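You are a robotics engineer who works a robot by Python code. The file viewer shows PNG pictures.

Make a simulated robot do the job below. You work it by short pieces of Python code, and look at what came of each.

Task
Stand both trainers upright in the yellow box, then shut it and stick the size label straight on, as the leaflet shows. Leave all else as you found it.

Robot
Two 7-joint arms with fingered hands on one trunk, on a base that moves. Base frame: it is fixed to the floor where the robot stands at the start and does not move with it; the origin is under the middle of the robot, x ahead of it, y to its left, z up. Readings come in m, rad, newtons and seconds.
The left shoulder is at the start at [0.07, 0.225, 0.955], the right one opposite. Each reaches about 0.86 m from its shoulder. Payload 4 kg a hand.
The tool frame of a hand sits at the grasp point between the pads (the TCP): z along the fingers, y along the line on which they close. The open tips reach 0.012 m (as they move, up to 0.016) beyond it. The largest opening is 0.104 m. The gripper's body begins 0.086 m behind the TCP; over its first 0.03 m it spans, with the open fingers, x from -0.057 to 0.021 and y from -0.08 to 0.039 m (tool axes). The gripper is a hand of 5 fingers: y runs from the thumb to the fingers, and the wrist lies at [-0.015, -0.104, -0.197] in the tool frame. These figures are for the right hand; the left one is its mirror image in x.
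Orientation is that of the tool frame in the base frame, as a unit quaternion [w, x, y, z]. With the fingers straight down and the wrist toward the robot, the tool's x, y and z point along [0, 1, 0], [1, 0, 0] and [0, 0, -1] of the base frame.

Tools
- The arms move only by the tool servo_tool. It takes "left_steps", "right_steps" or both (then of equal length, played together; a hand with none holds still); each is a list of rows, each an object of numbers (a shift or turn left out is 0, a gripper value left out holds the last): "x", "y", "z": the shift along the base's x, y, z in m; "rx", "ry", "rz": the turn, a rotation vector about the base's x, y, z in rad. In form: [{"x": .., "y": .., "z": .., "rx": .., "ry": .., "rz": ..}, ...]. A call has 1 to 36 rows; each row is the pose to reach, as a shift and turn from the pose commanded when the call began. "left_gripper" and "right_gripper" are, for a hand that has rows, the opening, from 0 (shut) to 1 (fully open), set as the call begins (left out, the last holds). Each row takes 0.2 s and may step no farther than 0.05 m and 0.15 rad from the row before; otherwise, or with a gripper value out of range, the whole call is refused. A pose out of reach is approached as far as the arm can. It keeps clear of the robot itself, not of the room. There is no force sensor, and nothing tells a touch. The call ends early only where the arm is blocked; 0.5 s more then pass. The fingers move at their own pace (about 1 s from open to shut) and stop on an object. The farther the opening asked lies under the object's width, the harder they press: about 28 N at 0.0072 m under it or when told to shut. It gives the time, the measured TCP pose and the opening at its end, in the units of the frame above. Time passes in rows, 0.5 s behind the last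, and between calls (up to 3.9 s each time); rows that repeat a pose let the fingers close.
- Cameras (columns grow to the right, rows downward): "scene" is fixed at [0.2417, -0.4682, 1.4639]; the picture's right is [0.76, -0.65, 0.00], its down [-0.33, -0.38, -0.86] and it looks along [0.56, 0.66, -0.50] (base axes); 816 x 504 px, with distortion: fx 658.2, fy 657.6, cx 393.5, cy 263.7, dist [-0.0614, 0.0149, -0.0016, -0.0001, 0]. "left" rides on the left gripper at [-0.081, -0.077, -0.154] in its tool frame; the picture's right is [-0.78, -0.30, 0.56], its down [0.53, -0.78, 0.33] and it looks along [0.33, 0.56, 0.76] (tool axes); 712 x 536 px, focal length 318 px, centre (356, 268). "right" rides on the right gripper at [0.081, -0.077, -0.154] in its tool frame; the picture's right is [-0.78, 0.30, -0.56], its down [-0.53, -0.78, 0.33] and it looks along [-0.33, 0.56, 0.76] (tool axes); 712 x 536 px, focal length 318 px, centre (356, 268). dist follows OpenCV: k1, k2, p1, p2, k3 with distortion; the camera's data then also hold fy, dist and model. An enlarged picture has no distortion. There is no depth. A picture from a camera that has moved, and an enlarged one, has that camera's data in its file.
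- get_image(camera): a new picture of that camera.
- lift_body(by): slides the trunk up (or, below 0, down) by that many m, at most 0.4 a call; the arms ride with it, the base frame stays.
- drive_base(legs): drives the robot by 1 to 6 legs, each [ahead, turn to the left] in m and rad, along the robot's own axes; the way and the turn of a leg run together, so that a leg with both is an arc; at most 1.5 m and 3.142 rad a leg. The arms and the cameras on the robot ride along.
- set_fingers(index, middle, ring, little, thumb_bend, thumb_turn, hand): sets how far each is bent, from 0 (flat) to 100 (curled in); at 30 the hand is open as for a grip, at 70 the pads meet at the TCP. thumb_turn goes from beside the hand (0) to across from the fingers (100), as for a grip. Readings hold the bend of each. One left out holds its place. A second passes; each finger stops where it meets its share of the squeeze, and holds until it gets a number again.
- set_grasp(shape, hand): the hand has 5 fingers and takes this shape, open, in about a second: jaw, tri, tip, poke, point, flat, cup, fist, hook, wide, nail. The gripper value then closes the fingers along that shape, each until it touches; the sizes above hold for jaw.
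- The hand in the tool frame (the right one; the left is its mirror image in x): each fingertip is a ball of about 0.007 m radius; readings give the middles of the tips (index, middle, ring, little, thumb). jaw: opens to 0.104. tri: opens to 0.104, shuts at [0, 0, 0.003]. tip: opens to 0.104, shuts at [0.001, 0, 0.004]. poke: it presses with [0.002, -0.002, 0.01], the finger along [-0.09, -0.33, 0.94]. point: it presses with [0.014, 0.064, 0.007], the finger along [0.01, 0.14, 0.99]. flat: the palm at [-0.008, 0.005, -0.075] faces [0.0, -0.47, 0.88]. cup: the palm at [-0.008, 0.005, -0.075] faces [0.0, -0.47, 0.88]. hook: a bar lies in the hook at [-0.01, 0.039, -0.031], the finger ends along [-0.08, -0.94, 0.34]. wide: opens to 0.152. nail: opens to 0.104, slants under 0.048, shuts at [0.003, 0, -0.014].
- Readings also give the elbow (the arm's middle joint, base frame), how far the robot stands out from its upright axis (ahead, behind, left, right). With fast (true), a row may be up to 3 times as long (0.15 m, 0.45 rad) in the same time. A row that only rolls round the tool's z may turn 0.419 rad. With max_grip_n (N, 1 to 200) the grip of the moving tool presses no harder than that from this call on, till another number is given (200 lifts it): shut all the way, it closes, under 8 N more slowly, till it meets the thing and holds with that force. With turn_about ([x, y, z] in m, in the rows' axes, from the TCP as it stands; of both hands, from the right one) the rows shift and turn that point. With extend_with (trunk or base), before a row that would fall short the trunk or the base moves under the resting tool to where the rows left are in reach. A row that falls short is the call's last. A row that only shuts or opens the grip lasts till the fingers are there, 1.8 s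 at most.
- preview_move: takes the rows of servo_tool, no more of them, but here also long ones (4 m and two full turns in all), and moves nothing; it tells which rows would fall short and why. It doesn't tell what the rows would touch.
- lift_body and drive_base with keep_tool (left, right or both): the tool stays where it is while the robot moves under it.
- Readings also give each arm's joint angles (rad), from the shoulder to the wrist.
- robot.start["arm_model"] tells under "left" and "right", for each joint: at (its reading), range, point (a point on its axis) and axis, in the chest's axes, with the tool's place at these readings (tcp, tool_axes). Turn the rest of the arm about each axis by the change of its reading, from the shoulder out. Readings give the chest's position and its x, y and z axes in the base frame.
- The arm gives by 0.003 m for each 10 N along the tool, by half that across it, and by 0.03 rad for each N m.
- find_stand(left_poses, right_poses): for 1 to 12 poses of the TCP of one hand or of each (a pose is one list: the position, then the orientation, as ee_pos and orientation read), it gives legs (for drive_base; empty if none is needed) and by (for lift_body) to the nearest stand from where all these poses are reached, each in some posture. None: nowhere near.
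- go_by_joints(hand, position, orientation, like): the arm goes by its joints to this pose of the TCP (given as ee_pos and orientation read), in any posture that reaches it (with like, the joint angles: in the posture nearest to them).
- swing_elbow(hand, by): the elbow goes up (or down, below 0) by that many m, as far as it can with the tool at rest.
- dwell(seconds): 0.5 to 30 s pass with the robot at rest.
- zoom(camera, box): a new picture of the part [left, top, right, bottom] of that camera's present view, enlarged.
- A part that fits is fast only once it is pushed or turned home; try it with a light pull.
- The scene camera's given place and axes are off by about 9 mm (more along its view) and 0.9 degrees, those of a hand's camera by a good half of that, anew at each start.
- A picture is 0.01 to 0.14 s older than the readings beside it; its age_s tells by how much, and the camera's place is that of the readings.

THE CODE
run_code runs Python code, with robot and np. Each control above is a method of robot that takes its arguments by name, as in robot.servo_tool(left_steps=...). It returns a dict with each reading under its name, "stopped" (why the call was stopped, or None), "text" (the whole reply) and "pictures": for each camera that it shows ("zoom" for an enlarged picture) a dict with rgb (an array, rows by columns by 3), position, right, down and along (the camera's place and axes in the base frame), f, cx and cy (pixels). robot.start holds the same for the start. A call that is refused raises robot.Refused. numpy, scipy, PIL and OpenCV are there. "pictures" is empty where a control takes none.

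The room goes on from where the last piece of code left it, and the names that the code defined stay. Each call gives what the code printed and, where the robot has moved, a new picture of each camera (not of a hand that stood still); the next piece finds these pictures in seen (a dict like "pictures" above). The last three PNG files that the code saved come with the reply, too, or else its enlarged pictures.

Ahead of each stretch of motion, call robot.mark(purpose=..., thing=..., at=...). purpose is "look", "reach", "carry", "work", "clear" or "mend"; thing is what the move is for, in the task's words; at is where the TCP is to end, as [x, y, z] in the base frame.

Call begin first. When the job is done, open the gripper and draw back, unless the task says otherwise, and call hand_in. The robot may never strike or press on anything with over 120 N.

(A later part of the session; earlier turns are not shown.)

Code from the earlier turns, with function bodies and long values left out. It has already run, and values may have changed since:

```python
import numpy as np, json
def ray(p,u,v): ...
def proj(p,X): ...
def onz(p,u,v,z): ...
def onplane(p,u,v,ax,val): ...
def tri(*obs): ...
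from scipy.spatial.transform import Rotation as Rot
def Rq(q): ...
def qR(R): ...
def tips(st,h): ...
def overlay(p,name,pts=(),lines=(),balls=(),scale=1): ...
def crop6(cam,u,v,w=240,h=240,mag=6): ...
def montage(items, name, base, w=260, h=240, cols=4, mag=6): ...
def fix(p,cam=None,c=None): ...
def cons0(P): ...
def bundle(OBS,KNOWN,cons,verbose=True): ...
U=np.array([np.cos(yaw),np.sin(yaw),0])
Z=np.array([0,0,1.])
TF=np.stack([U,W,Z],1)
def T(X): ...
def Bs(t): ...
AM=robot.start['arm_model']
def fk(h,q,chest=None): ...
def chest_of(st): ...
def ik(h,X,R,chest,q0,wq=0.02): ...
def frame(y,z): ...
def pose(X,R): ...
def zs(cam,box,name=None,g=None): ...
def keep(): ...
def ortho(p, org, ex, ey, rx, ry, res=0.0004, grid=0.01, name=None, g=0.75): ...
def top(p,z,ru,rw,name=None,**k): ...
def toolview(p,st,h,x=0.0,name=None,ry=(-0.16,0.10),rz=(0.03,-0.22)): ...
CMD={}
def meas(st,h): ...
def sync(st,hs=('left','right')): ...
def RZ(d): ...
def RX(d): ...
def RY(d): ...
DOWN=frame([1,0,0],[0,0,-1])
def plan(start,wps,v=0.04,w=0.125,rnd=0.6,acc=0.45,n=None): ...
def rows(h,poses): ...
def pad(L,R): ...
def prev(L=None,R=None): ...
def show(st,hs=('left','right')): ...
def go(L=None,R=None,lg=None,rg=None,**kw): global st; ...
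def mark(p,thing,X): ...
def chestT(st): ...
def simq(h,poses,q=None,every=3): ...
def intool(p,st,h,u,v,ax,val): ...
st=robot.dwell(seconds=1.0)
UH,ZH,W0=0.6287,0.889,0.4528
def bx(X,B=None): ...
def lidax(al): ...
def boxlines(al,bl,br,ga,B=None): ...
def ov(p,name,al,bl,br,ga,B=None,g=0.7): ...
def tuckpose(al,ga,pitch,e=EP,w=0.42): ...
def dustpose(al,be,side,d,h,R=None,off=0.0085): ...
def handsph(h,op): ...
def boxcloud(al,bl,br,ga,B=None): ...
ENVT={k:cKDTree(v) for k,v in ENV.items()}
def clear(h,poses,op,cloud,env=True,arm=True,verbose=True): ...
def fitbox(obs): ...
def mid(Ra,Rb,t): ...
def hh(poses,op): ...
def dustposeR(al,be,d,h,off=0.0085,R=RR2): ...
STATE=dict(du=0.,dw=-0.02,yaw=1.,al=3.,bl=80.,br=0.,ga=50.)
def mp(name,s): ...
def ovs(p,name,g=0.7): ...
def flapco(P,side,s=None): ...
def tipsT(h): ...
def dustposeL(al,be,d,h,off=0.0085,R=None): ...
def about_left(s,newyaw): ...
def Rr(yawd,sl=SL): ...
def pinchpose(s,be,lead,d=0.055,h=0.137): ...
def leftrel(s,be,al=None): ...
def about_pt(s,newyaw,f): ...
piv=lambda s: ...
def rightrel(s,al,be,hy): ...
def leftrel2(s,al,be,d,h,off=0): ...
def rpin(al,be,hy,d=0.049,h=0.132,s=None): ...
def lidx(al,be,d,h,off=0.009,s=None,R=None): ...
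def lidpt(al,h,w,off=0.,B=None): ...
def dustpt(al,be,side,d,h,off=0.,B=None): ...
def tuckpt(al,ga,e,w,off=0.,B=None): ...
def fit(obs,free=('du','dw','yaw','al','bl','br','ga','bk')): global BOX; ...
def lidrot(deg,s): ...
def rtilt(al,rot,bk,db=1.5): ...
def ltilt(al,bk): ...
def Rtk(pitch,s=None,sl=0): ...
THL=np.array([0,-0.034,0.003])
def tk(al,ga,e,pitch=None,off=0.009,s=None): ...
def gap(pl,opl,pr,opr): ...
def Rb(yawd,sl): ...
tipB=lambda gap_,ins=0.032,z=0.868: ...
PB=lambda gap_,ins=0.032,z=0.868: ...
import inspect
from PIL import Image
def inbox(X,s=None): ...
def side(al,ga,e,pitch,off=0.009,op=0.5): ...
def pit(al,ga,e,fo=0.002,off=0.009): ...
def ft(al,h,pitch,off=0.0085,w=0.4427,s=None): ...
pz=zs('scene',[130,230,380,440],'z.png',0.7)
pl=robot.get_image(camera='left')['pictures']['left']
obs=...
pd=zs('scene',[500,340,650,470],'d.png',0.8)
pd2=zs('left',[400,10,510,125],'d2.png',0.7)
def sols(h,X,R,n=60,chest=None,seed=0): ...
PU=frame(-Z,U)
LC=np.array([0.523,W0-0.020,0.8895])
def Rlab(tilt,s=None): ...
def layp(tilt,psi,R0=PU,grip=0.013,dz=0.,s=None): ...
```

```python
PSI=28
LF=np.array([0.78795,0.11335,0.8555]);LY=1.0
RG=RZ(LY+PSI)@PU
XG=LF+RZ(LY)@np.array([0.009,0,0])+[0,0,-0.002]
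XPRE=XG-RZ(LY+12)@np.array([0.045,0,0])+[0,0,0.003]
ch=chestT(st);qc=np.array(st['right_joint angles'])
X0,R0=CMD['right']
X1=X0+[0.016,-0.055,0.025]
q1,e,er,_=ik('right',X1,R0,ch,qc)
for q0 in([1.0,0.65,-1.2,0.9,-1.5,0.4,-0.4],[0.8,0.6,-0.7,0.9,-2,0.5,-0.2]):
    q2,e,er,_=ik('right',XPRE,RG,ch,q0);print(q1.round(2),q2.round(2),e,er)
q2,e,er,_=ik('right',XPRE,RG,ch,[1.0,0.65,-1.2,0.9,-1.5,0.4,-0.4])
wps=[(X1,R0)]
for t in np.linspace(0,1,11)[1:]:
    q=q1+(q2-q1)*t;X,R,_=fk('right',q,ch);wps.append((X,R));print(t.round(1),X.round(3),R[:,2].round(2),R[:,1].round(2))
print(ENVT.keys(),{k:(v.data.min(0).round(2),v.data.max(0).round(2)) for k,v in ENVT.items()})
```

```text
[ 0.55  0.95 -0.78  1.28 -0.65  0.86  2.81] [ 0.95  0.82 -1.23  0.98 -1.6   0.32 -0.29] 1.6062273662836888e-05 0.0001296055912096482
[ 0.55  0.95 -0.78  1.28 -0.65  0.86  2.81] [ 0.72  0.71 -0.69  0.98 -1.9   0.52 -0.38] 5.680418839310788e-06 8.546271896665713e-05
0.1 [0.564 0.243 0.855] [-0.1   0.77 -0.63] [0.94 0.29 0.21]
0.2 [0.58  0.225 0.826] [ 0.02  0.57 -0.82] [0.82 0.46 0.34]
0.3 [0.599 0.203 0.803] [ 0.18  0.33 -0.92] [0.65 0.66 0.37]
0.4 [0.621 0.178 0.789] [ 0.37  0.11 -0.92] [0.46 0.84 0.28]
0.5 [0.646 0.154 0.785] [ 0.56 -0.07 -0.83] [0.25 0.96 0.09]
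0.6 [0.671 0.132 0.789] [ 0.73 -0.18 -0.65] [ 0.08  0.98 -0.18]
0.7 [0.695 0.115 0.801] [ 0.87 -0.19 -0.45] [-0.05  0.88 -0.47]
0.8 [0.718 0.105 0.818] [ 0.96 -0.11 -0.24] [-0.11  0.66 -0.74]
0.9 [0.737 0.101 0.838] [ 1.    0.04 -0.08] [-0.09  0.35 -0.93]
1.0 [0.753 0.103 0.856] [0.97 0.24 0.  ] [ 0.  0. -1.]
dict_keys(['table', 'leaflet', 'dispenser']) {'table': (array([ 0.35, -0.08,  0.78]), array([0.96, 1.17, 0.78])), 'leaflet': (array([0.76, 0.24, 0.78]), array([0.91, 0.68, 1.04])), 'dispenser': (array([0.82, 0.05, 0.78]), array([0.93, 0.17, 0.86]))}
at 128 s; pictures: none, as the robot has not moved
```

```python
XPRE=XG-RZ(LY+14)@np.array([0.05,0,0])+[0,0,0.022]
q2,e,er,_=ik('right',XPRE,RG,ch,[1.0,0.65,-1.2,0.9,-1.5,0.4,-0.4])
X1=X0+[0.014,-0.05,0.02]
wps=[(X1,R0,0.03)]
for t in np.linspace(0,1,11)[1:]:
    q=q1+(q2-q1)*t;X,R,_=fk('right',q,ch)
    Xc=np.array([X[0],X[1]-0.012*np.sin(np.pi*t),X1[2]+(XPRE[2]-X1[2])*t+0.022*np.sin(np.pi*t)])
    wps.append((Xc,R))
wps[-1]=(XPRE,RG)
pr=plan((X0,R0),wps,v=0.04,w=0.138,rnd=0.6)
print(len(pr))
C=boxcloud(STATE['al'],90,90,96)
o=clear('right',pr,0.92,C)
pl3=plan(CMD['left'],[ft(90.6,0.176,15)],v=0.008,w=0.1)
up=ft(90.6,0.176,15);up=(up[0]+[0,0,0.014],up[1])
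pl3=pl3+[pl3[-1]]*2+plan(pl3[-1],[up],v=0.008)
print(len(pl3),inbox(pl3[5][0]+pl3[5][1]@THL))
if len(pr)<=36: prev(L=pl3,R=pr)
```

```text
34
0 [0.538 0.303 0.866] {'walls': (5, 9), 'lid': (15, 9), 'dustR': (17, 8)} (array([ 0.5 ,  0.91, -0.82,  1.38, -0.68,  0.72,  2.82]), np.float64(0.0))
1 [0.543 0.285 0.873] {'walls': (13, 9), 'lid': (18, 9), 'dustR': (19, 9)} 
2 [0.55  0.263 0.882] {} 
3 [0.555 0.252 0.886] {} (array([ 0.56,  0.96, -0.79,  1.3 , -0.71,  0.84,  2.74]), np.float64(0.0))
4 [0.559 0.245 0.888] {} 
5 [0.564 0.238 0.89 ] {} 
6 [0.569 0.23  0.892] {} (array([ 0.62,  1.  , -0.78,  1.34, -0.87,  0.81,  2.54]), np.float64(0.0))
7 [0.574 0.223 0.894] {} 
8 [0.58  0.215 0.896] {} 
9 [0.586 0.207 0.897] {} (array([ 0.68,  1.02, -0.79,  1.38, -1.03,  0.8 ,  2.32]), np.float64(0.0))
10 [0.592 0.198 0.898] {} 
11 [0.599 0.189 0.899] {} 
12 [0.606 0.18  0.9  ] {} (array([ 0.73,  1.03, -0.8 ,  1.38, -1.18,  0.8 ,  2.06]), np.float64(0.0))
13 [0.614 0.171 0.901] {} 
14 [0.622 0.162 0.901] {} 
15 [0.63  0.154 0.902] {} (array([ 0.77,  1.02, -0.81,  1.37, -1.32,  0.8 ,  1.77]), np.float64(0.0))
16 [0.638 0.145 0.902] {} 
17 [0.646 0.137 0.901] {} 
18 [0.654 0.13  0.901] {} (array([ 0.8 ,  1.  , -0.82,  1.35, -1.44,  0.78,  1.45]), np.float64(0.0))
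19 [0.663 0.123 0.9  ] {} 
20 [0.671 0.117 0.899] {} 
21 [0.679 0.111 0.898] {} (array([ 0.81,  0.98, -0.85,  1.31, -1.54,  0.73,  1.11]), np.float64(0.0))
22 [0.687 0.106 0.897] {} 
23 [0.695 0.102 0.895] {} 
24 [0.702 0.1   0.893] {} (array([ 0.82,  0.94, -0.88,  1.25, -1.63,  0.67,  0.75]), np.float64(0.0))
25 [0.709 0.097 0.891] {} 
26 [0.716 0.096 0.889] {} 
27 [0.722 0.095 0.887] {} (array([ 0.83,  0.91, -0.92,  1.19, -1.71,  0.59,  0.39]), np.float64(0.0))
28 [0.729 0.095 0.885] {} 
29 [0.734 0.096 0.883] {} 
30 [0.739 0.097 0.88 ] {} (array([ 0.84,  0.86, -0.97,  1.11, -1.77,  0.49,  0.02]), np.float64(0.0))
31 [0.744 0.099 0.878] {} 
32 [0.748 0.1   0.876] {} 
33 [0.749 0.101 0.876] {} (array([ 0.85,  0.83, -1.  ,  1.06, -1.79,  0.43, -0.22]), np.float64(0.0))
11 [0.3874 0.432  0.8792]
34 rows: right hand would fall short: row 27 (row 27: the arm is stretched; short by 0.007 m and 4.887 rad; another posture of the arm reaches the last pose; with extend_with the robot looks for a place from which the rows are in reach)
left fingertips at the last pose, as now bent (base frame): [[0.53, 0.317, 0.91], [0.539, 0.332, 0.91], [0.547, 0.345, 0.914], [0.554, 0.36, 0.926], [0.478, 0.355, 0.894]]
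right fingertips at the last pose, as now bent (base frame): [[0.752, -0.106, 0.821], [0.752, -0.089, 0.82], [0.75, -0.073, 0.819], [0.731, -0.056, 0.82], [0.751, -0.1, 0.931]]
at 128 s; pictures: scene
```

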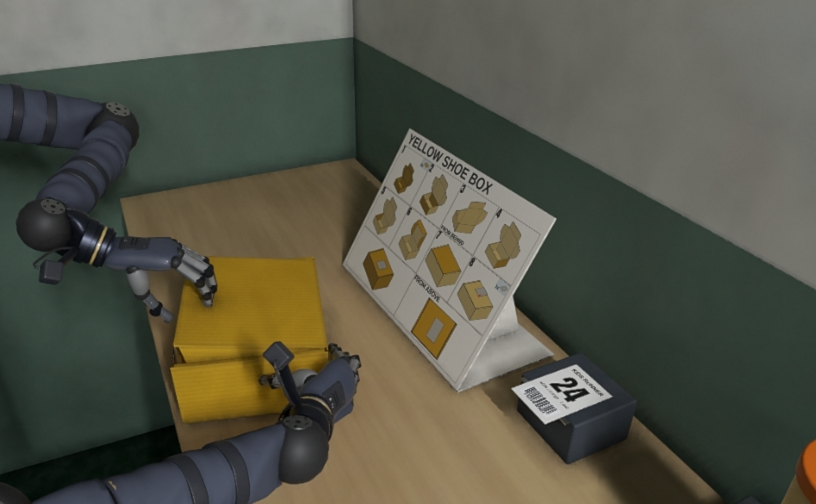

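```python
def rows(h,poses):
    X0,R0=CMD[h];o=[];last=np.zeros(3)
    for X,R in poses:
        d=TF@(np.array(X)-X0);rv=TF@Rot.from_matrix(R@R0.T).as_rotvec()
        a=np.linalg.norm(rv)
        if a>1e-6:
            alt=rv*(a-2*np.pi)/a
            if np.linalg.norm(alt-last)<np.linalg.norm(rv-last): rv=alt
        last=rv
        o.append(dict(zip(('x','y','z','rx','ry','rz'),[round(float(a),5) for a in (*d,*rv)])))
    return o
rr=rows('right',pr);V=np.array([[r_['rx'],r_['ry'],r_['rz']] for r_ in rr])
print(np.linalg.norm(V,axis=1).round(2),np.linalg.norm(np.diff(V,axis=0),axis=1).round(3))
prev(L=pl3,R=pr)
```

```text
[0.   0.   0.03 0.14 0.27 0.41 0.55 0.68 0.82 0.96 1.09 1.23 1.36 1.5  1.64 1.77 1.91 2.04 2.17 2.31 2.44 2.58 2.71 2.84 2.97 3.11 3.24 3.37 3.5  3.63 3.75
 3.88 3.96 3.99] [0.002 0.032 0.106 0.135 0.137 0.137 0.137 0.137 0.137 0.137 0.137 0.137 0.137 0.137 0.137 0.137 0.137 0.138 0.138 0.138 0.139 0.14  0.141 0.142 0.143 0.145
 0.147 0.15  0.153 0.158 0.161 0.112 0.038]
34 rows: every row is in reach
left fingertips at the last pose, as now bent (base frame): [[0.53, 0.317, 0.91], [0.539, 0.332, 0.91], [0.547, 0.345, 0.914], [0.554, 0.36, 0.926], [0.478, 0.355, 0.894]]
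right fingertips at the last pose, as now bent (base frame): [[0.752, -0.106, 0.821], [0.752, -0.089, 0.82], [0.75, -0.073, 0.819], [0.731, -0.056, 0.82], [0.751, -0.1, 0.931]]
at 128 s; pictures: scene
```

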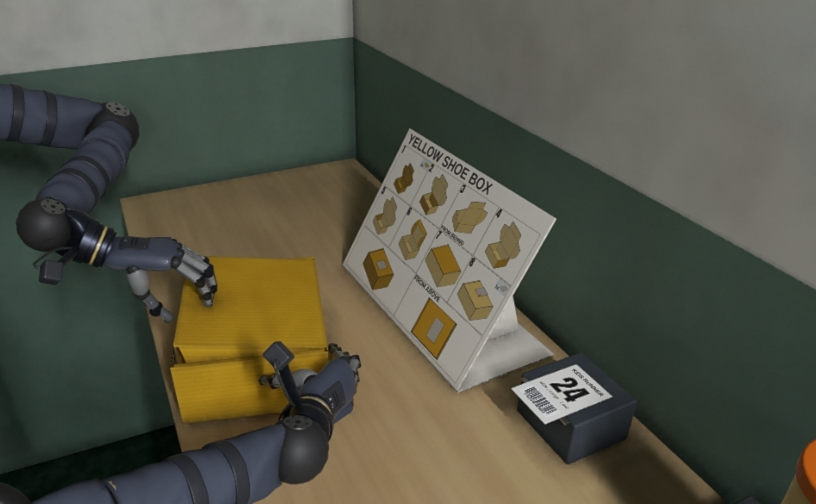

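```python
prA=plan((X0,R0),wps[:3],v=0.04,w=0.138,rnd=0.6)
print(len(prA),len(pl3))
mark('work','lid of the yellow box',pl3[5][0])
r=go(L=pl3,R=prA)
print(inbox(tipsT('left')))
STATE.update(al=90,ga=90)
pz=zs('scene',[140,235,360,435],'z.png',0.7);ovs(pz,'o.png')
pl=robot.get_image(camera='left')['pictures']['left'];pl['cam']='left';ovs(pl,'ol.png')
```

```text
10 11
['time: 131.3', "left joints allow a turn about the tool's z of: [1.745, -1.047]", "right joints allow a turn about the tool's z of: [0.349, -1.396]"] stopped: None chest z 1.2015
left tcp [0.3972 0.4591 0.9051] err [-0.4 -1.1  0.2] rot [ 0.2 -0.2 -0.1] w 0.0517 bend [50.0, 50.0, 50.0, 49.0, 50.0, 100.0] 
   q [1.208, 0.291, -1.78, 2.246, 0.204, -1.681, 1.674] elbow [0.3645 0.803  1.0827]
right tcp [0.5784 0.2188 0.8943] err [ 0.8  0.8 -0.9] rot [ 0.2 -0.1 -0.1] w 0.0957 bend [33.0, 33.0, 33.0, 33.0, 33.0, 97.0] 
   q [0.654, 1.033, -0.796, 1.389, -0.953, 0.784, 2.419] elbow [ 0.1932 -0.0006  1.0691]
[[0.4521 0.4241 0.9091]
 [0.4524 0.4414 0.91  ]
 [0.4522 0.4575 0.9139]
 [0.4512 0.4744 0.9258]
 [0.3878 0.4311 0.8937]]
at 131 s; pictures: scene, right, left, z.png, o.png, ol.png
```

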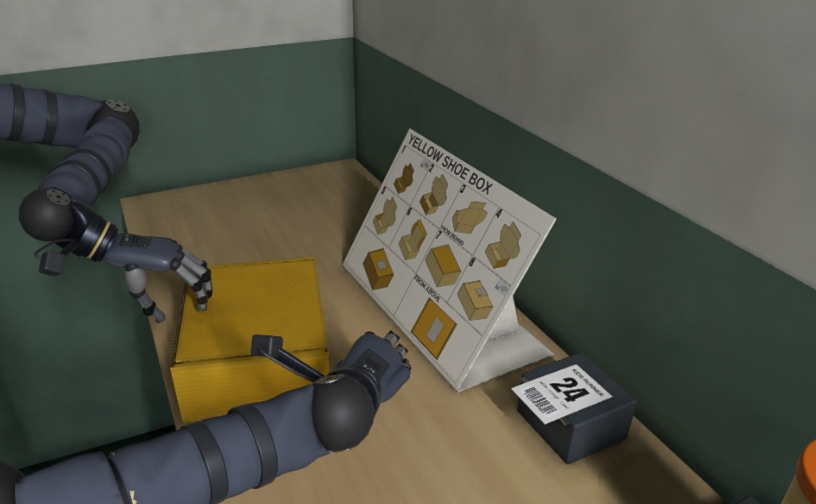

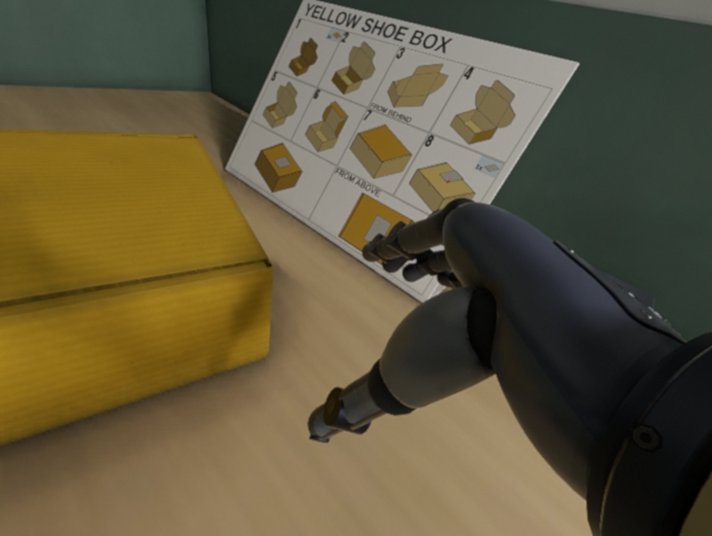

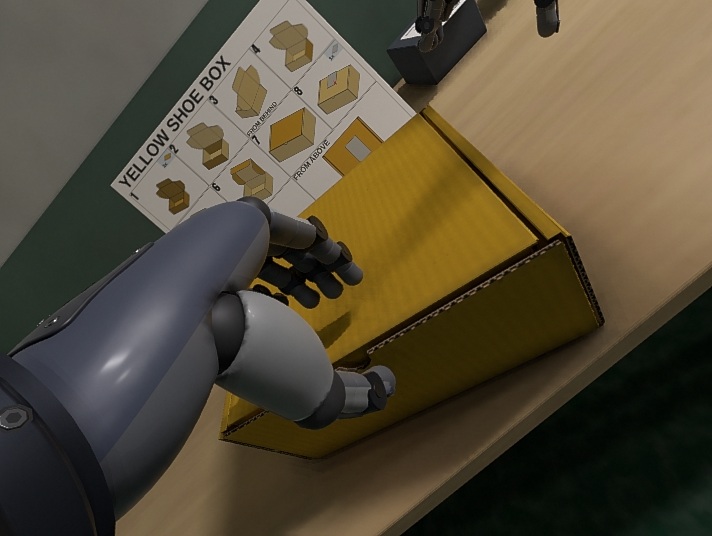

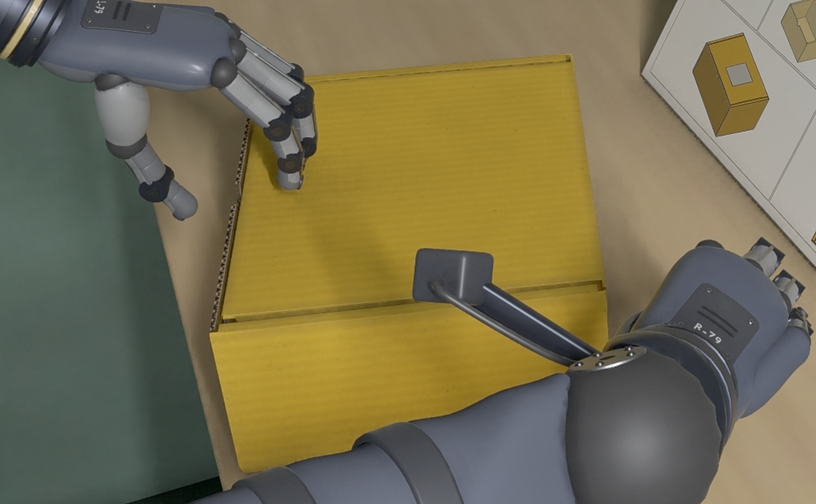

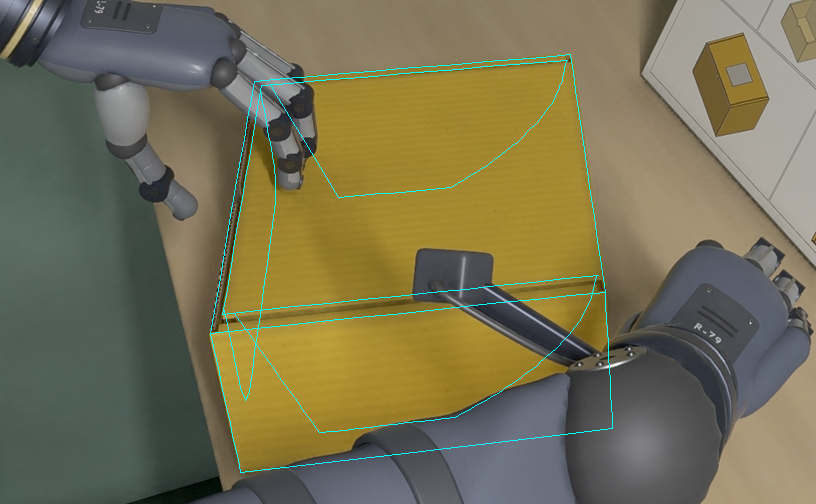

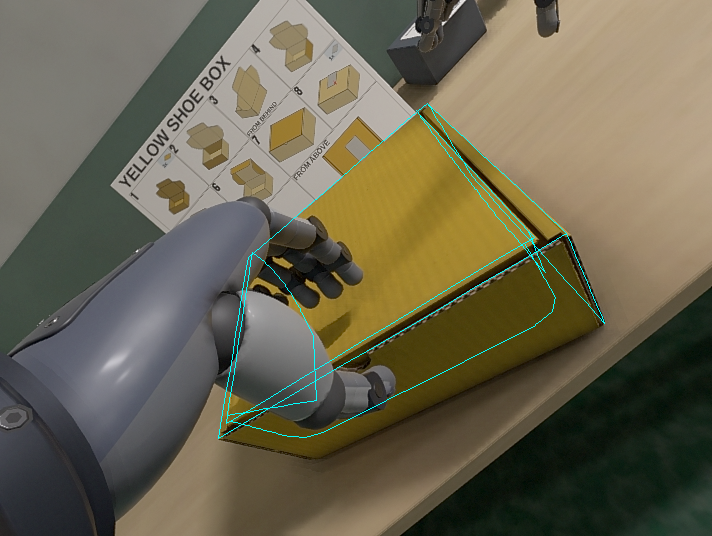

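```python
a=zs('scene',[160,345,220,385],'a.png',0.7)
b=zs('left',[490,205,610,295],'b.png',0.55)
c=zs('right',[190,215,310,305],'c.png',0.6)
```

```text
at 131 s; pictures: a.png, b.png, c.png
```

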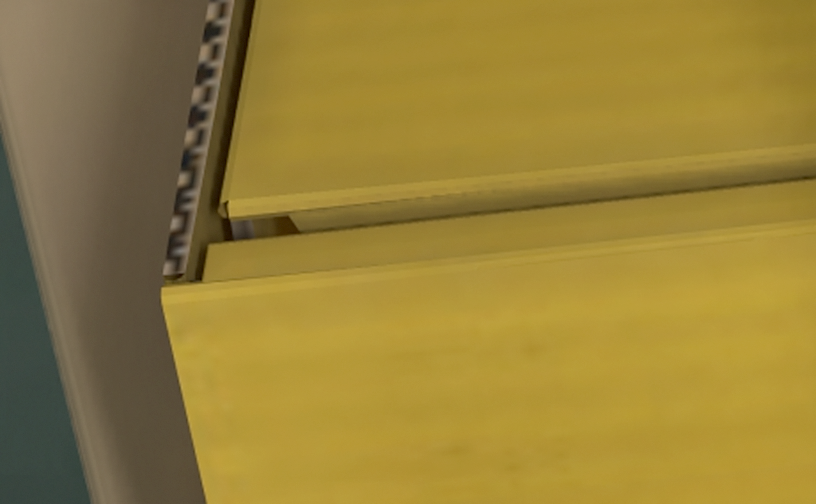

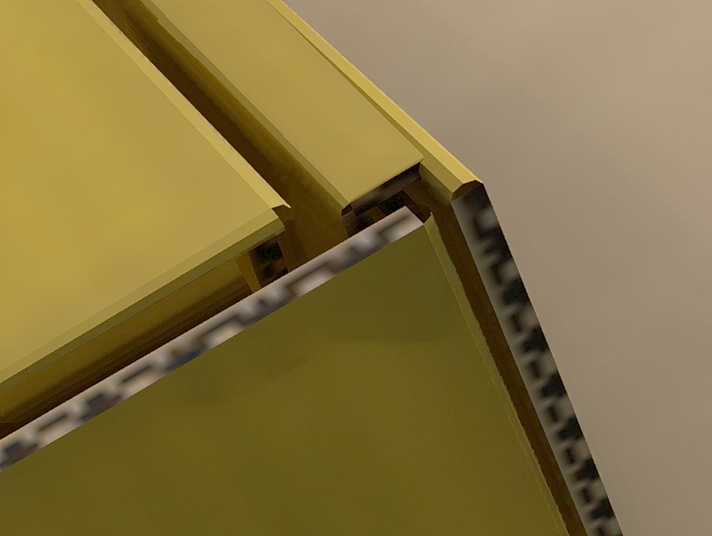

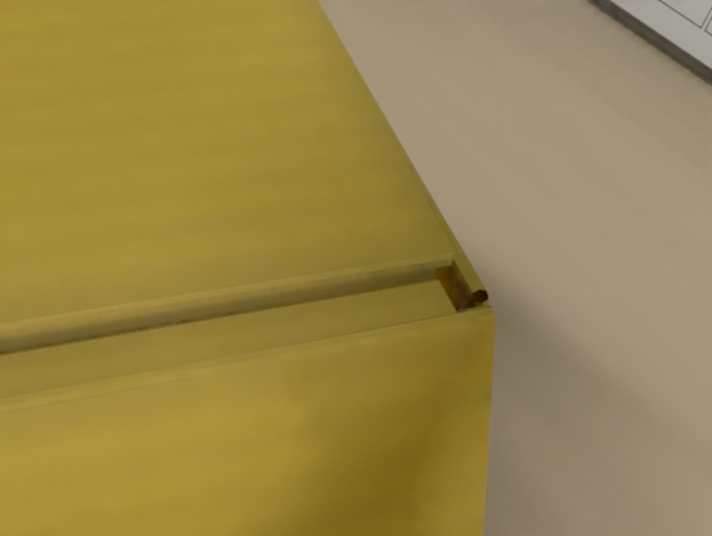

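```python
for nm,oa,ob in [('lid corner',(228,202),(272,208)),('side top corner',(207,244),(343,208)),('side top outer',(203,280),(421,162)),('outer',(162,289),(478,181))]:
    X,e=tri((fix(a),*oa),(fix(b),*ob));print(nm,inbox(T(X)),e)
Xs,Rs=CMD['right']
XPRE=XG-RZ(LY+14)@np.array([0.038,0,0])+[0,0,0.004]
w2=[w_ for w_ in wps[3:-1]]
w2[-1]=(w2[-1][0]+[0.002,0,-0.012],w2[-1][1]);w2[-2]=(w2[-2][0]+[0.001,0,-0.007],w2[-2][1]);w2[-3]=(w2[-3][0]+[0,0,-0.003],w2[-3][1])
w2=w2+[(XPRE,RG)]
prB=plan((Xs,Rs),w2,v=0.04,w=0.135,rnd=0.6)
rr=rows('right',prB);V=np.array([[r_['rx'],r_['ry'],r_['rz']] for r_ in rr]);print(len(prB),np.linalg.norm(np.diff(V,axis=0),axis=1).max())
lab=np.array([LF+RZ(LY)@np.array([a_,b_,0]) for a_ in np.linspace(0,0.114,30) for b_ in np.linspace(-0.038,0.038,20)])
C=boxcloud(90,90,90,90);C['label']=lab
o=clear('right',prB,np.maximum(0.3,0.92-0.2*np.arange(len(prB))),C,verbose=False);print([(i,x) for i,x in enumerate(o) if x])
prev(R=prB)
```

```text
lid corner [0.4211 0.3309 0.8875] [0.0003, 0.0003]
side top corner [0.419  0.3267 0.8854] [0.0002, 0.0002]
side top outer [0.4191 0.3202 0.8854] [0.0004, 0.0004]
outer [0.4148 0.3186 0.8858] [0.0007, 0.0007]
27 0.13771783835073803
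[(25, {'label': (23, 9)}), (26, {'label': (22, 9)})]
27 rows: every row is in reach
right fingertips at the last pose, as now bent (base frame): [[0.765, -0.106, 0.804], [0.764, -0.089, 0.802], [0.762, -0.073, 0.801], [0.743, -0.057, 0.802], [0.763, -0.1, 0.913]]
at 131 s; pictures: scene
```

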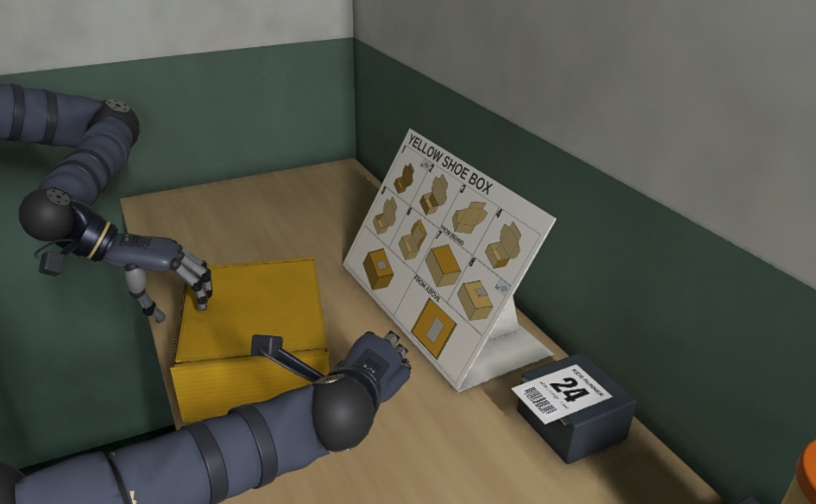

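```python
ZL=0.8880
LC=np.array([0.523,W0-0.020,ZL])
def Rpin(yawd=-80,pitch=0,s=None): return RZ((s or STATE)['yaw']+yawd)@RY(-pitch)@DOWN
IDX=np.array([-0.006,0.009,0.004])
def pinp(a,h,b=0.,R=None,s=None):
    R=Rpin() if R is None else R
    return bx([LC[0]-0.057+a,LC[1]+b,ZL+0.007+h],s or STATE)-R@IDX,R
Ppin=pinp(0.104,0.004)
Pwait=pinp(0.104,0.05,0.06)
Xl,Rl=CMD['left']
plw=plan((Xl,Rl),[(Xl+[0.004,0,0.03],Rl),Pwait],v=0.03,w=0.1)
print(len(plw));q=simq('left',plw+[Ppin],every=4)
print(gap(Ppin,0.04,layp(22,PSI,grip=0.009),0.0))
prev(L=plw,R=prB)
```

```text
18
0 [0.3986 0.4603 0.9105] [ 1.22  0.3  -1.77  2.25  0.22 -1.68  1.67] 0.0 0.0 elb [0.362 0.806 1.086] wr [0.256 0.514 1.074]
4 [0.433  0.4656 0.9376] [ 1.35  0.45 -1.71  2.22  0.42 -1.31  1.39] 0.0 0.0 elb [0.36  0.853 1.133] wr [0.314 0.547 1.108]
8 [0.4777 0.4733 0.9414] [ 1.51  0.55 -1.77  2.01  0.82 -0.8   0.84] 0.0 0.0 elb [0.353 0.882 1.181] wr [0.402 0.581 1.123]
12 [0.5225 0.4809 0.9453] [ 1.54  0.5  -1.73  1.68  1.61 -0.69 -0.18] 0.0 0.0 elb [0.36  0.869 1.189] wr [0.498 0.596 1.136]
16 [0.5631 0.4879 0.9488] [ 1.46  0.35 -1.56  1.26  1.96 -1.05 -0.88] 0.0 0.0 elb [0.377 0.822 1.166] wr [0.585 0.592 1.146]
18 [0.55   0.4304 0.903 ] [ 1.39  0.21 -1.6   1.18  1.91 -0.97 -0.86] 0.0 0.0 elb [0.385 0.776 1.143] wr [0.574 0.533 1.1  ]
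0.069
27 rows: every row is in reach
left fingertips at the last pose, as now bent (base frame): [[0.657, 0.293, 0.945], [0.673, 0.287, 0.945], [0.688, 0.28, 0.949], [0.702, 0.273, 0.961], [0.686, 0.352, 0.946]]
right fingertips at the last pose, as now bent (base frame): [[0.765, -0.106, 0.804], [0.764, -0.089, 0.802], [0.762, -0.073, 0.801], [0.743, -0.057, 0.802], [0.763, -0.1, 0.913]]
at 131 s; pictures: scene
```

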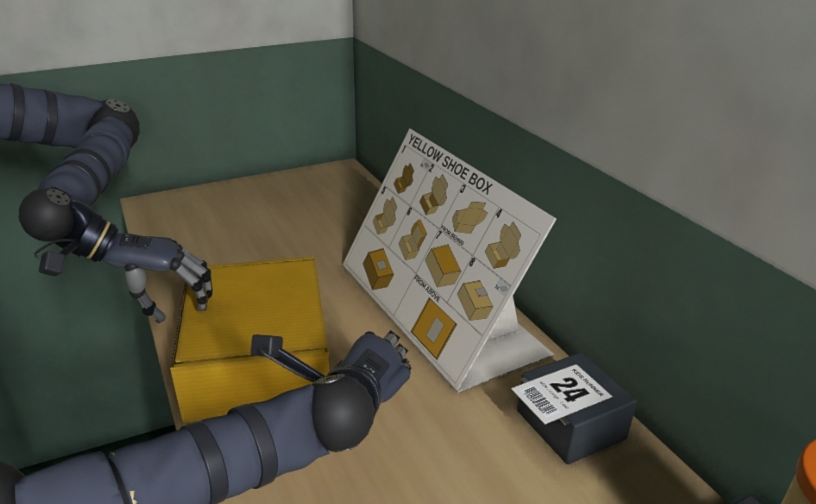

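```python
mark('reach','size label',XG)
r=go(R=prB,rg=0.3)
Xr,Rr=meas(st,'right');print((tipsT('right')-Xr)@Rr)
prr=robot.get_image(camera='right')['pictures']['right'];prr['cam']='right'
pd=zs('scene',[470,330,650,470],'d.png',0.8)
```

```text
['time: 137.2', "right joints allow a turn about the tool's z of: [0.698, -0.524]"] stopped: None chest z 1.2015
right tcp [0.7591 0.105  0.8566] err [-1.2  1.4 -0.9] rot [ 0.1  0.  -0.1] w 0.0317 bend [58.0, 58.0, 57.0, 58.0, 58.0, 100.0] 
   q [0.845, 0.775, -0.981, 0.967, -1.742, 0.415, -0.319] elbow [0.2628 0.0586 1.0454]
[[ 0.0063  0.0238  0.0043]
 [-0.0106  0.0232  0.0038]
 [-0.0271  0.0243  0.0012]
 [-0.0422  0.0253 -0.012 ]
 [ 0.0002 -0.023   0.0029]]
at 137 s; pictures: scene, right, d.png
```

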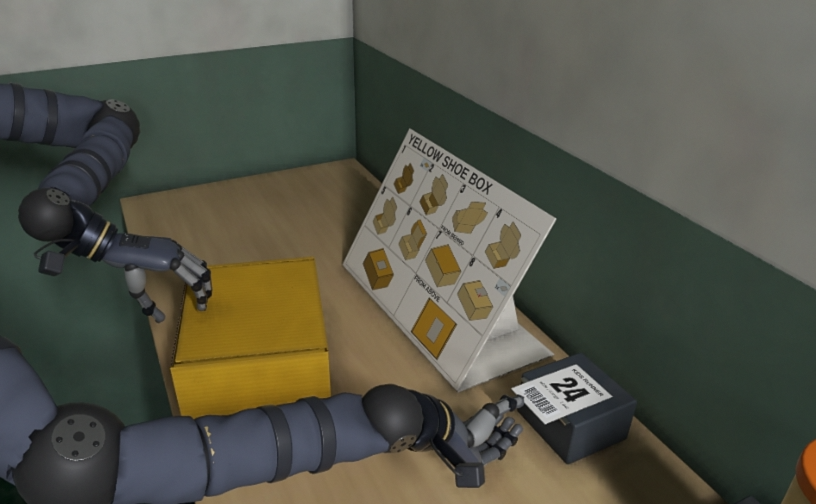

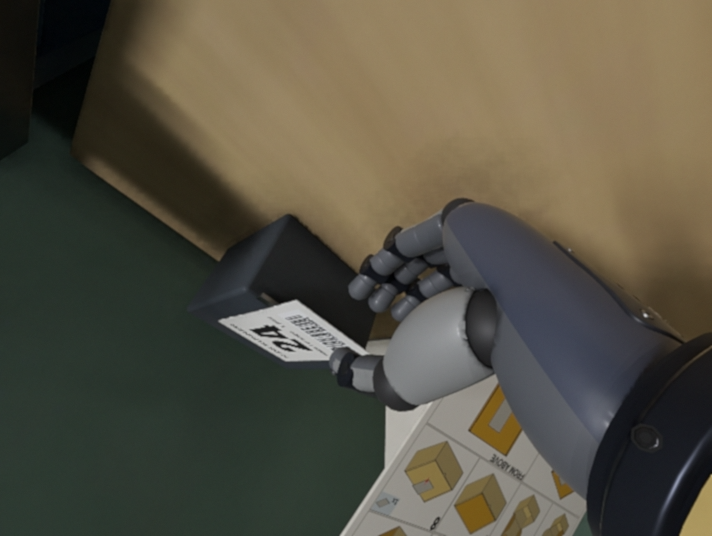

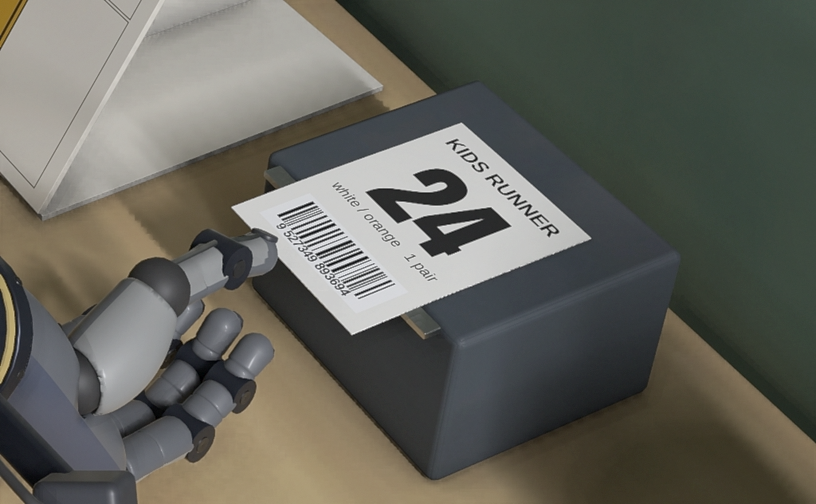

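```python
pe=zs('right',[205,270,385,380],'e.png',0.8)
```

```text
at 137 s; pictures: e.png
```

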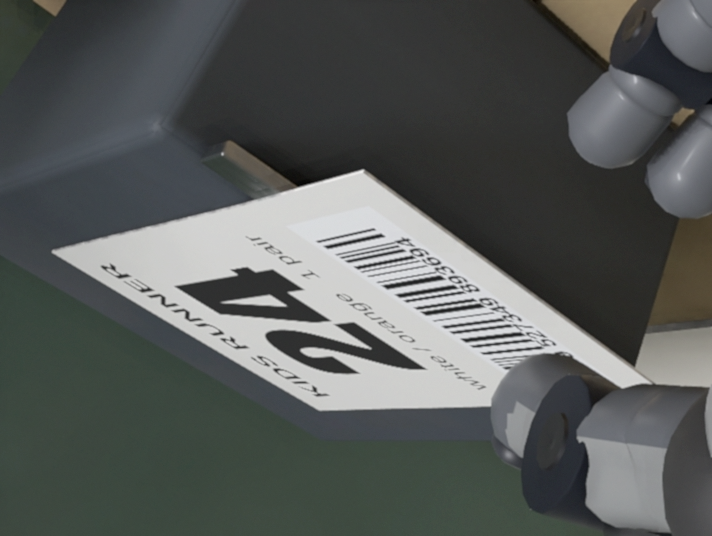

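```python
for nm,oa,ob in [('FR',(352,334),(364,171)),('BR',(591,238),(52,251)),('BL',(462,123),(321,410)),('bar front top',(425,337),(222,152))]:
    X,e=tri((fix(pd),*oa),(fix(pe),*ob));print(nm,T(X),e)
print('FL',T(onz(fix(pd),231,207,0.8555)))
print(XG, XG+RG@np.array([0.0063,0.007,0.0043]))
```

```text
FR [0.7912 0.0777 0.8515] [0.0001, 0.0001]
BR [0.9058 0.0796 0.8527] [0.0004, 0.0004]
BL [0.9047 0.1569 0.8527] [0.0003, 0.0003]
bar front top [0.8145 0.065  0.8519] [0.0001, 0.0001]
FL [0.7867 0.1511 0.8555]
[0.7969 0.1135 0.8535] [0.8026 0.1084 0.8465]
at 137 s; pictures: none, as the robot has not moved
```

```python
tp=tipsT('right')
from PIL import ImageDraw
def dots(p,pts,name,r=0.007,g=0.8,lines=None):
    im=Image.fromarray(np.clip((p['rgb']/255.)**g*255,0,255).astype(np.uint8));d=ImageDraw.Draw(im);f=fix(p)
    for X in pts:
        uv=np.array(proj(f,Bs(X))).ravel()[:2];dist=(Bs(X)-np.array(f['position']))@np.array(f['along']);rr=r*f['f']/dist
        d.ellipse([uv[0]-rr,uv[1]-rr,uv[0]+rr,uv[1]+rr],outline=(255,0,0))
    for Ls in (lines or []):
        d.line([tuple(np.array(proj(f,Bs(X))).ravel()[:2]) for X in Ls],fill=(0,255,255))
    im.save(name)
dots(pd,tp,'a.png');dots(pe,tp,'b.png')
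```

```text
at 137 s; pictures: a.png, b.png
```

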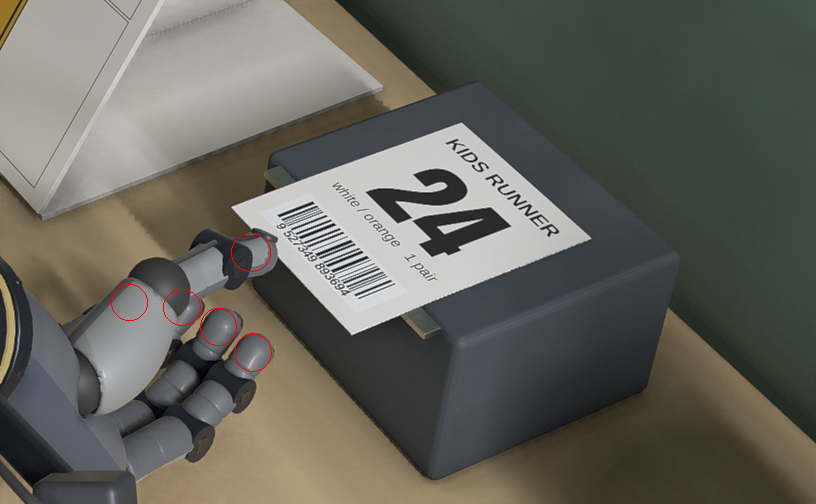

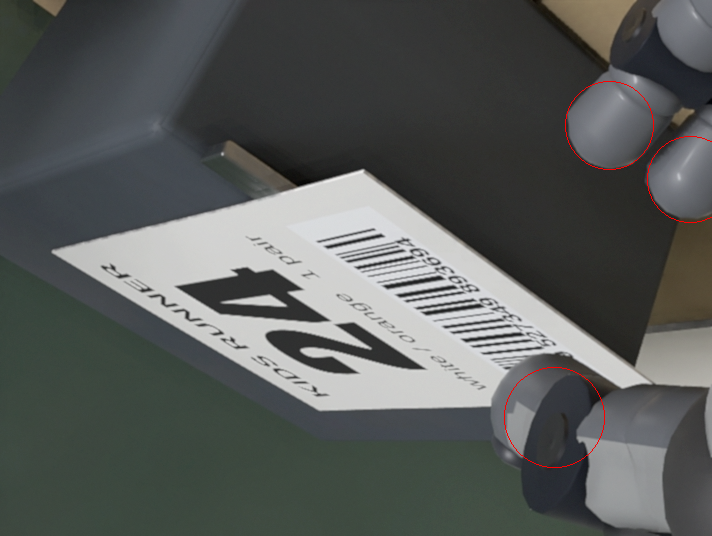

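```python
LF=np.array([0.7906,0.1160,0.8516]);LY=0.9
XG=LF+RZ(LY)@np.array([0.0075,0,0])+[0.0003,-0.0007,-0.0002]
pg=plan(CMD['right'],[(XG,RG)],v=0.014)
print(len(pg))
mark('reach','size label',XG)
r=go(R=pg)
Xr,Rr=meas(st,'right');print('tips rel label',tipsT('right')-LF)
pe=zs('right',[240,220,440,370],'e.png',0.8)
```

```text
6
['time: 138.7', "right joints allow a turn about the tool's z of: [0.349, -0.175]"] stopped: None chest z 1.2016
right tcp [0.7971 0.1151 0.8494] err [-1.3 -0.3 -2. ] rot [ 0.3  0.1 -0.1] w 0.0317 bend [58.0, 58.0, 57.0, 58.0, 58.0, 100.0] 
   q [0.93, 0.599, -0.929, 0.679, -1.607, 0.452, -0.583] elbow [0.305  0.1036 1.0434]
tips rel label [[ 0.0121 -0.0059 -0.026 ]
 [ 0.0076  0.0104 -0.0254]
 [ 0.0012  0.0258 -0.0264]
 [-0.0152  0.0374 -0.0273]
 [ 0.0094 -0.0005  0.0208]]
at 139 s; pictures: scene, right, e.png
```

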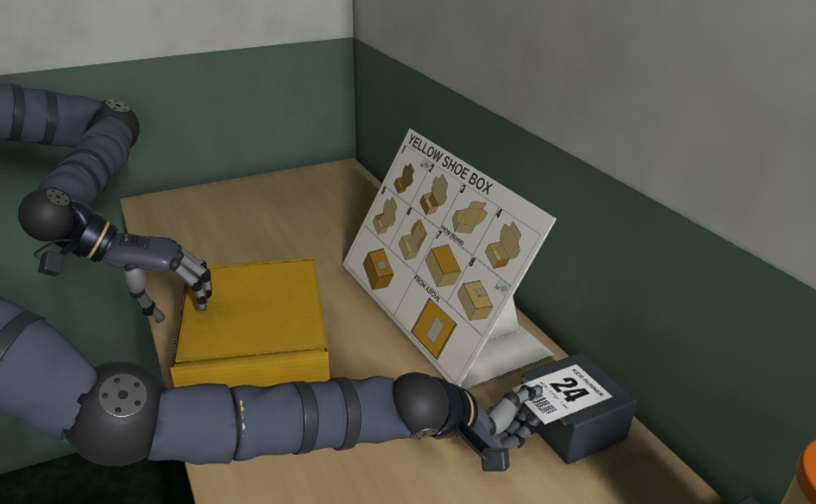

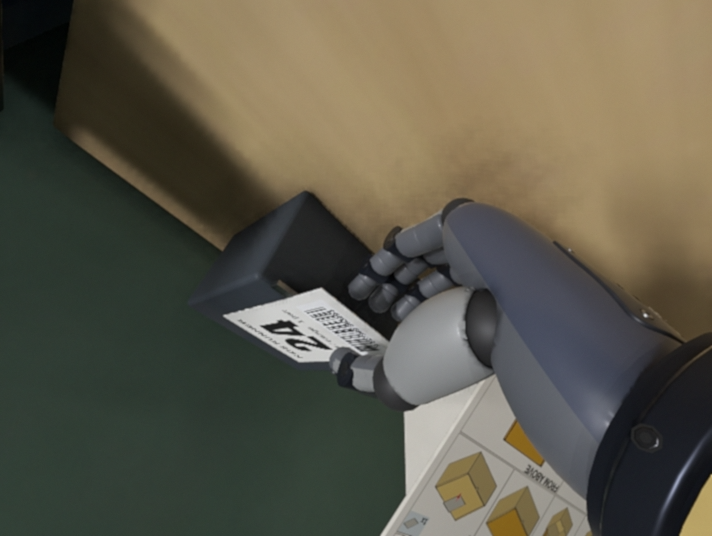

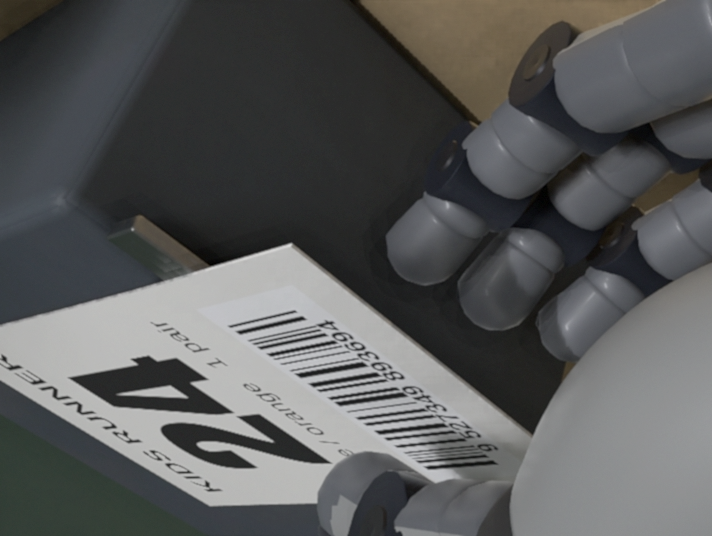

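```python
XG2=XG+[0.0007,0,0.0022]
mark('reach','size label',XG2)
r=go(R=[(XG2,RG)]*4,rg=0.0,max_grip_n=25)
Xr,Rr=meas(st,'right');print('tips rel label',tipsT('right')-LF,(tipsT('right')-Xr)@Rr)
pe=zs('right',[210,220,440,390],'e.png',0.8)
pd=zs('scene',[470,330,650,470],'d.png',0.8)
```

```text
['time: 140.0', "right joints allow a turn about the tool's z of: [0.349, -0.175]"] stopped: None chest z 1.2016
right tcp [0.7985 0.1165 0.8521] err [-0.6  1.1 -1.5] rot [ 0.3  0.1 -0.2] w 0.0 bend [70.0, 70.0, 71.0, 70.0, 68.0, 100.0] 
   q [0.937, 0.597, -0.93, 0.674, -1.611, 0.454, -0.579] elbow [0.3053 0.1062 1.044 ]
tips rel label [[ 0.013  -0.0047 -0.0055]
 [ 0.0088  0.0118 -0.0057]
 [ 0.0013  0.0267 -0.0041]
 [-0.0138  0.039  -0.0077]
 [ 0.0109  0.0007  0.0105]] [[ 0.0063  0.006   0.0038]
 [-0.0107  0.0062  0.0036]
 [-0.027   0.0047 -0.0002]
 [-0.0424  0.0084 -0.0121]
 [ 0.0005 -0.01    0.003 ]]
at 140 s; pictures: scene, right, e.png, d.png
```

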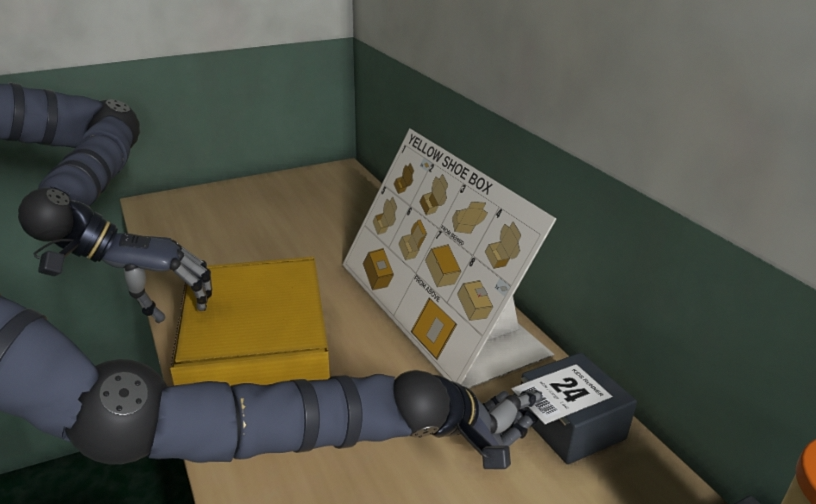

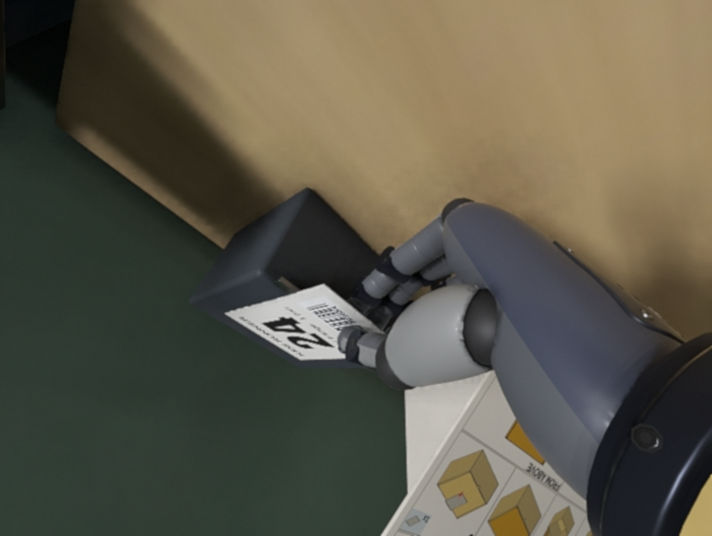

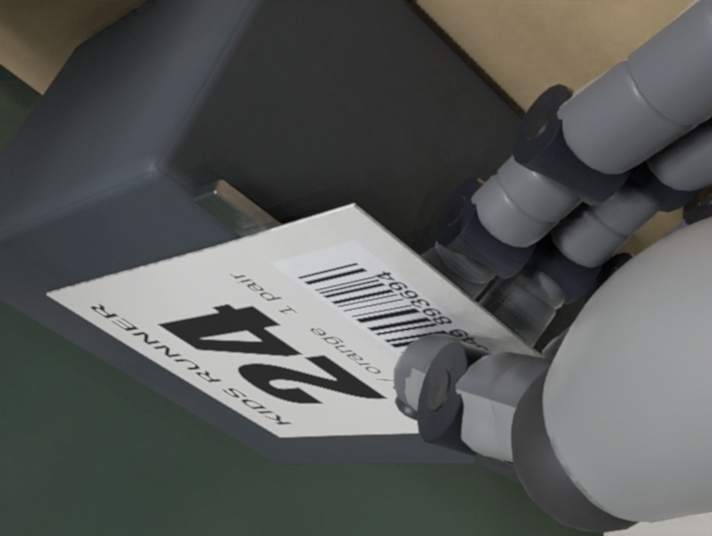

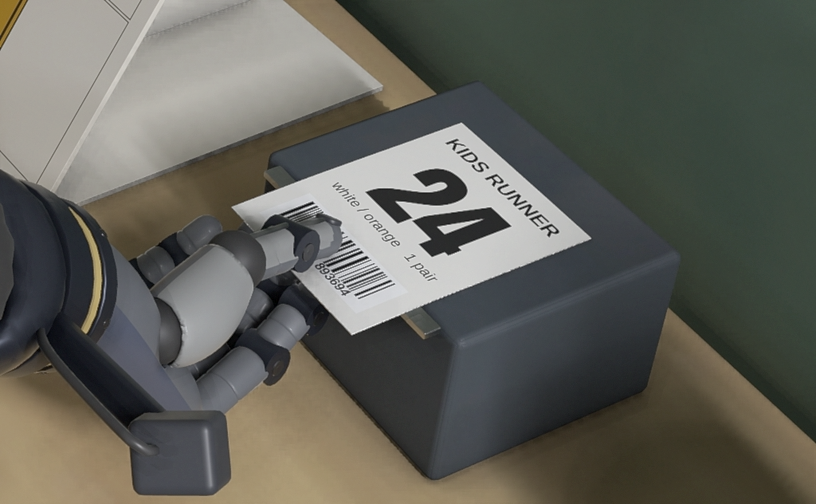

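```python
pp=plan(CMD['right'],[(XG2+[-0.010,0,0.006],RG,0.004),(XG2+[-0.035,0,0.028],RG,0.012)],v=0.012,rnd=0.4)
print(len(pp))
mark('carry','size label',pp[-1][0])
r=go(R=pp)
Xr,Rr=meas(st,'right');print((tipsT('right')-Xr)@Rr)
pe=zs('right',[180,220,440,420],'e.png',0.8)
pd=zs('scene',[450,320,650,470],'d.png',0.8)
```

```text
8
['time: 141.9', "right joints allow a turn about the tool's z of: [0.873, -0.524]"] stopped: None chest z 1.2015
right tcp [0.7627 0.1153 0.881 ] err [-1.4 -0.1 -0.6] rot [ 0.2  0.2 -0.1] w 0.0 bend [71.0, 71.0, 72.0, 72.0, 70.0, 100.0] 
   q [0.888, 0.794, -1.012, 1.031, -1.841, 0.449, -0.175] elbow [0.2644 0.0532 1.0571]
[[ 0.0064  0.0037  0.0044]
 [-0.0121  0.0037  0.0032]
 [-0.0275 -0.0003 -0.0001]
 [-0.0417  0.002  -0.0123]
 [-0.     -0.0047  0.001 ]]
at 142 s; pictures: scene, right, e.png, d.png
```

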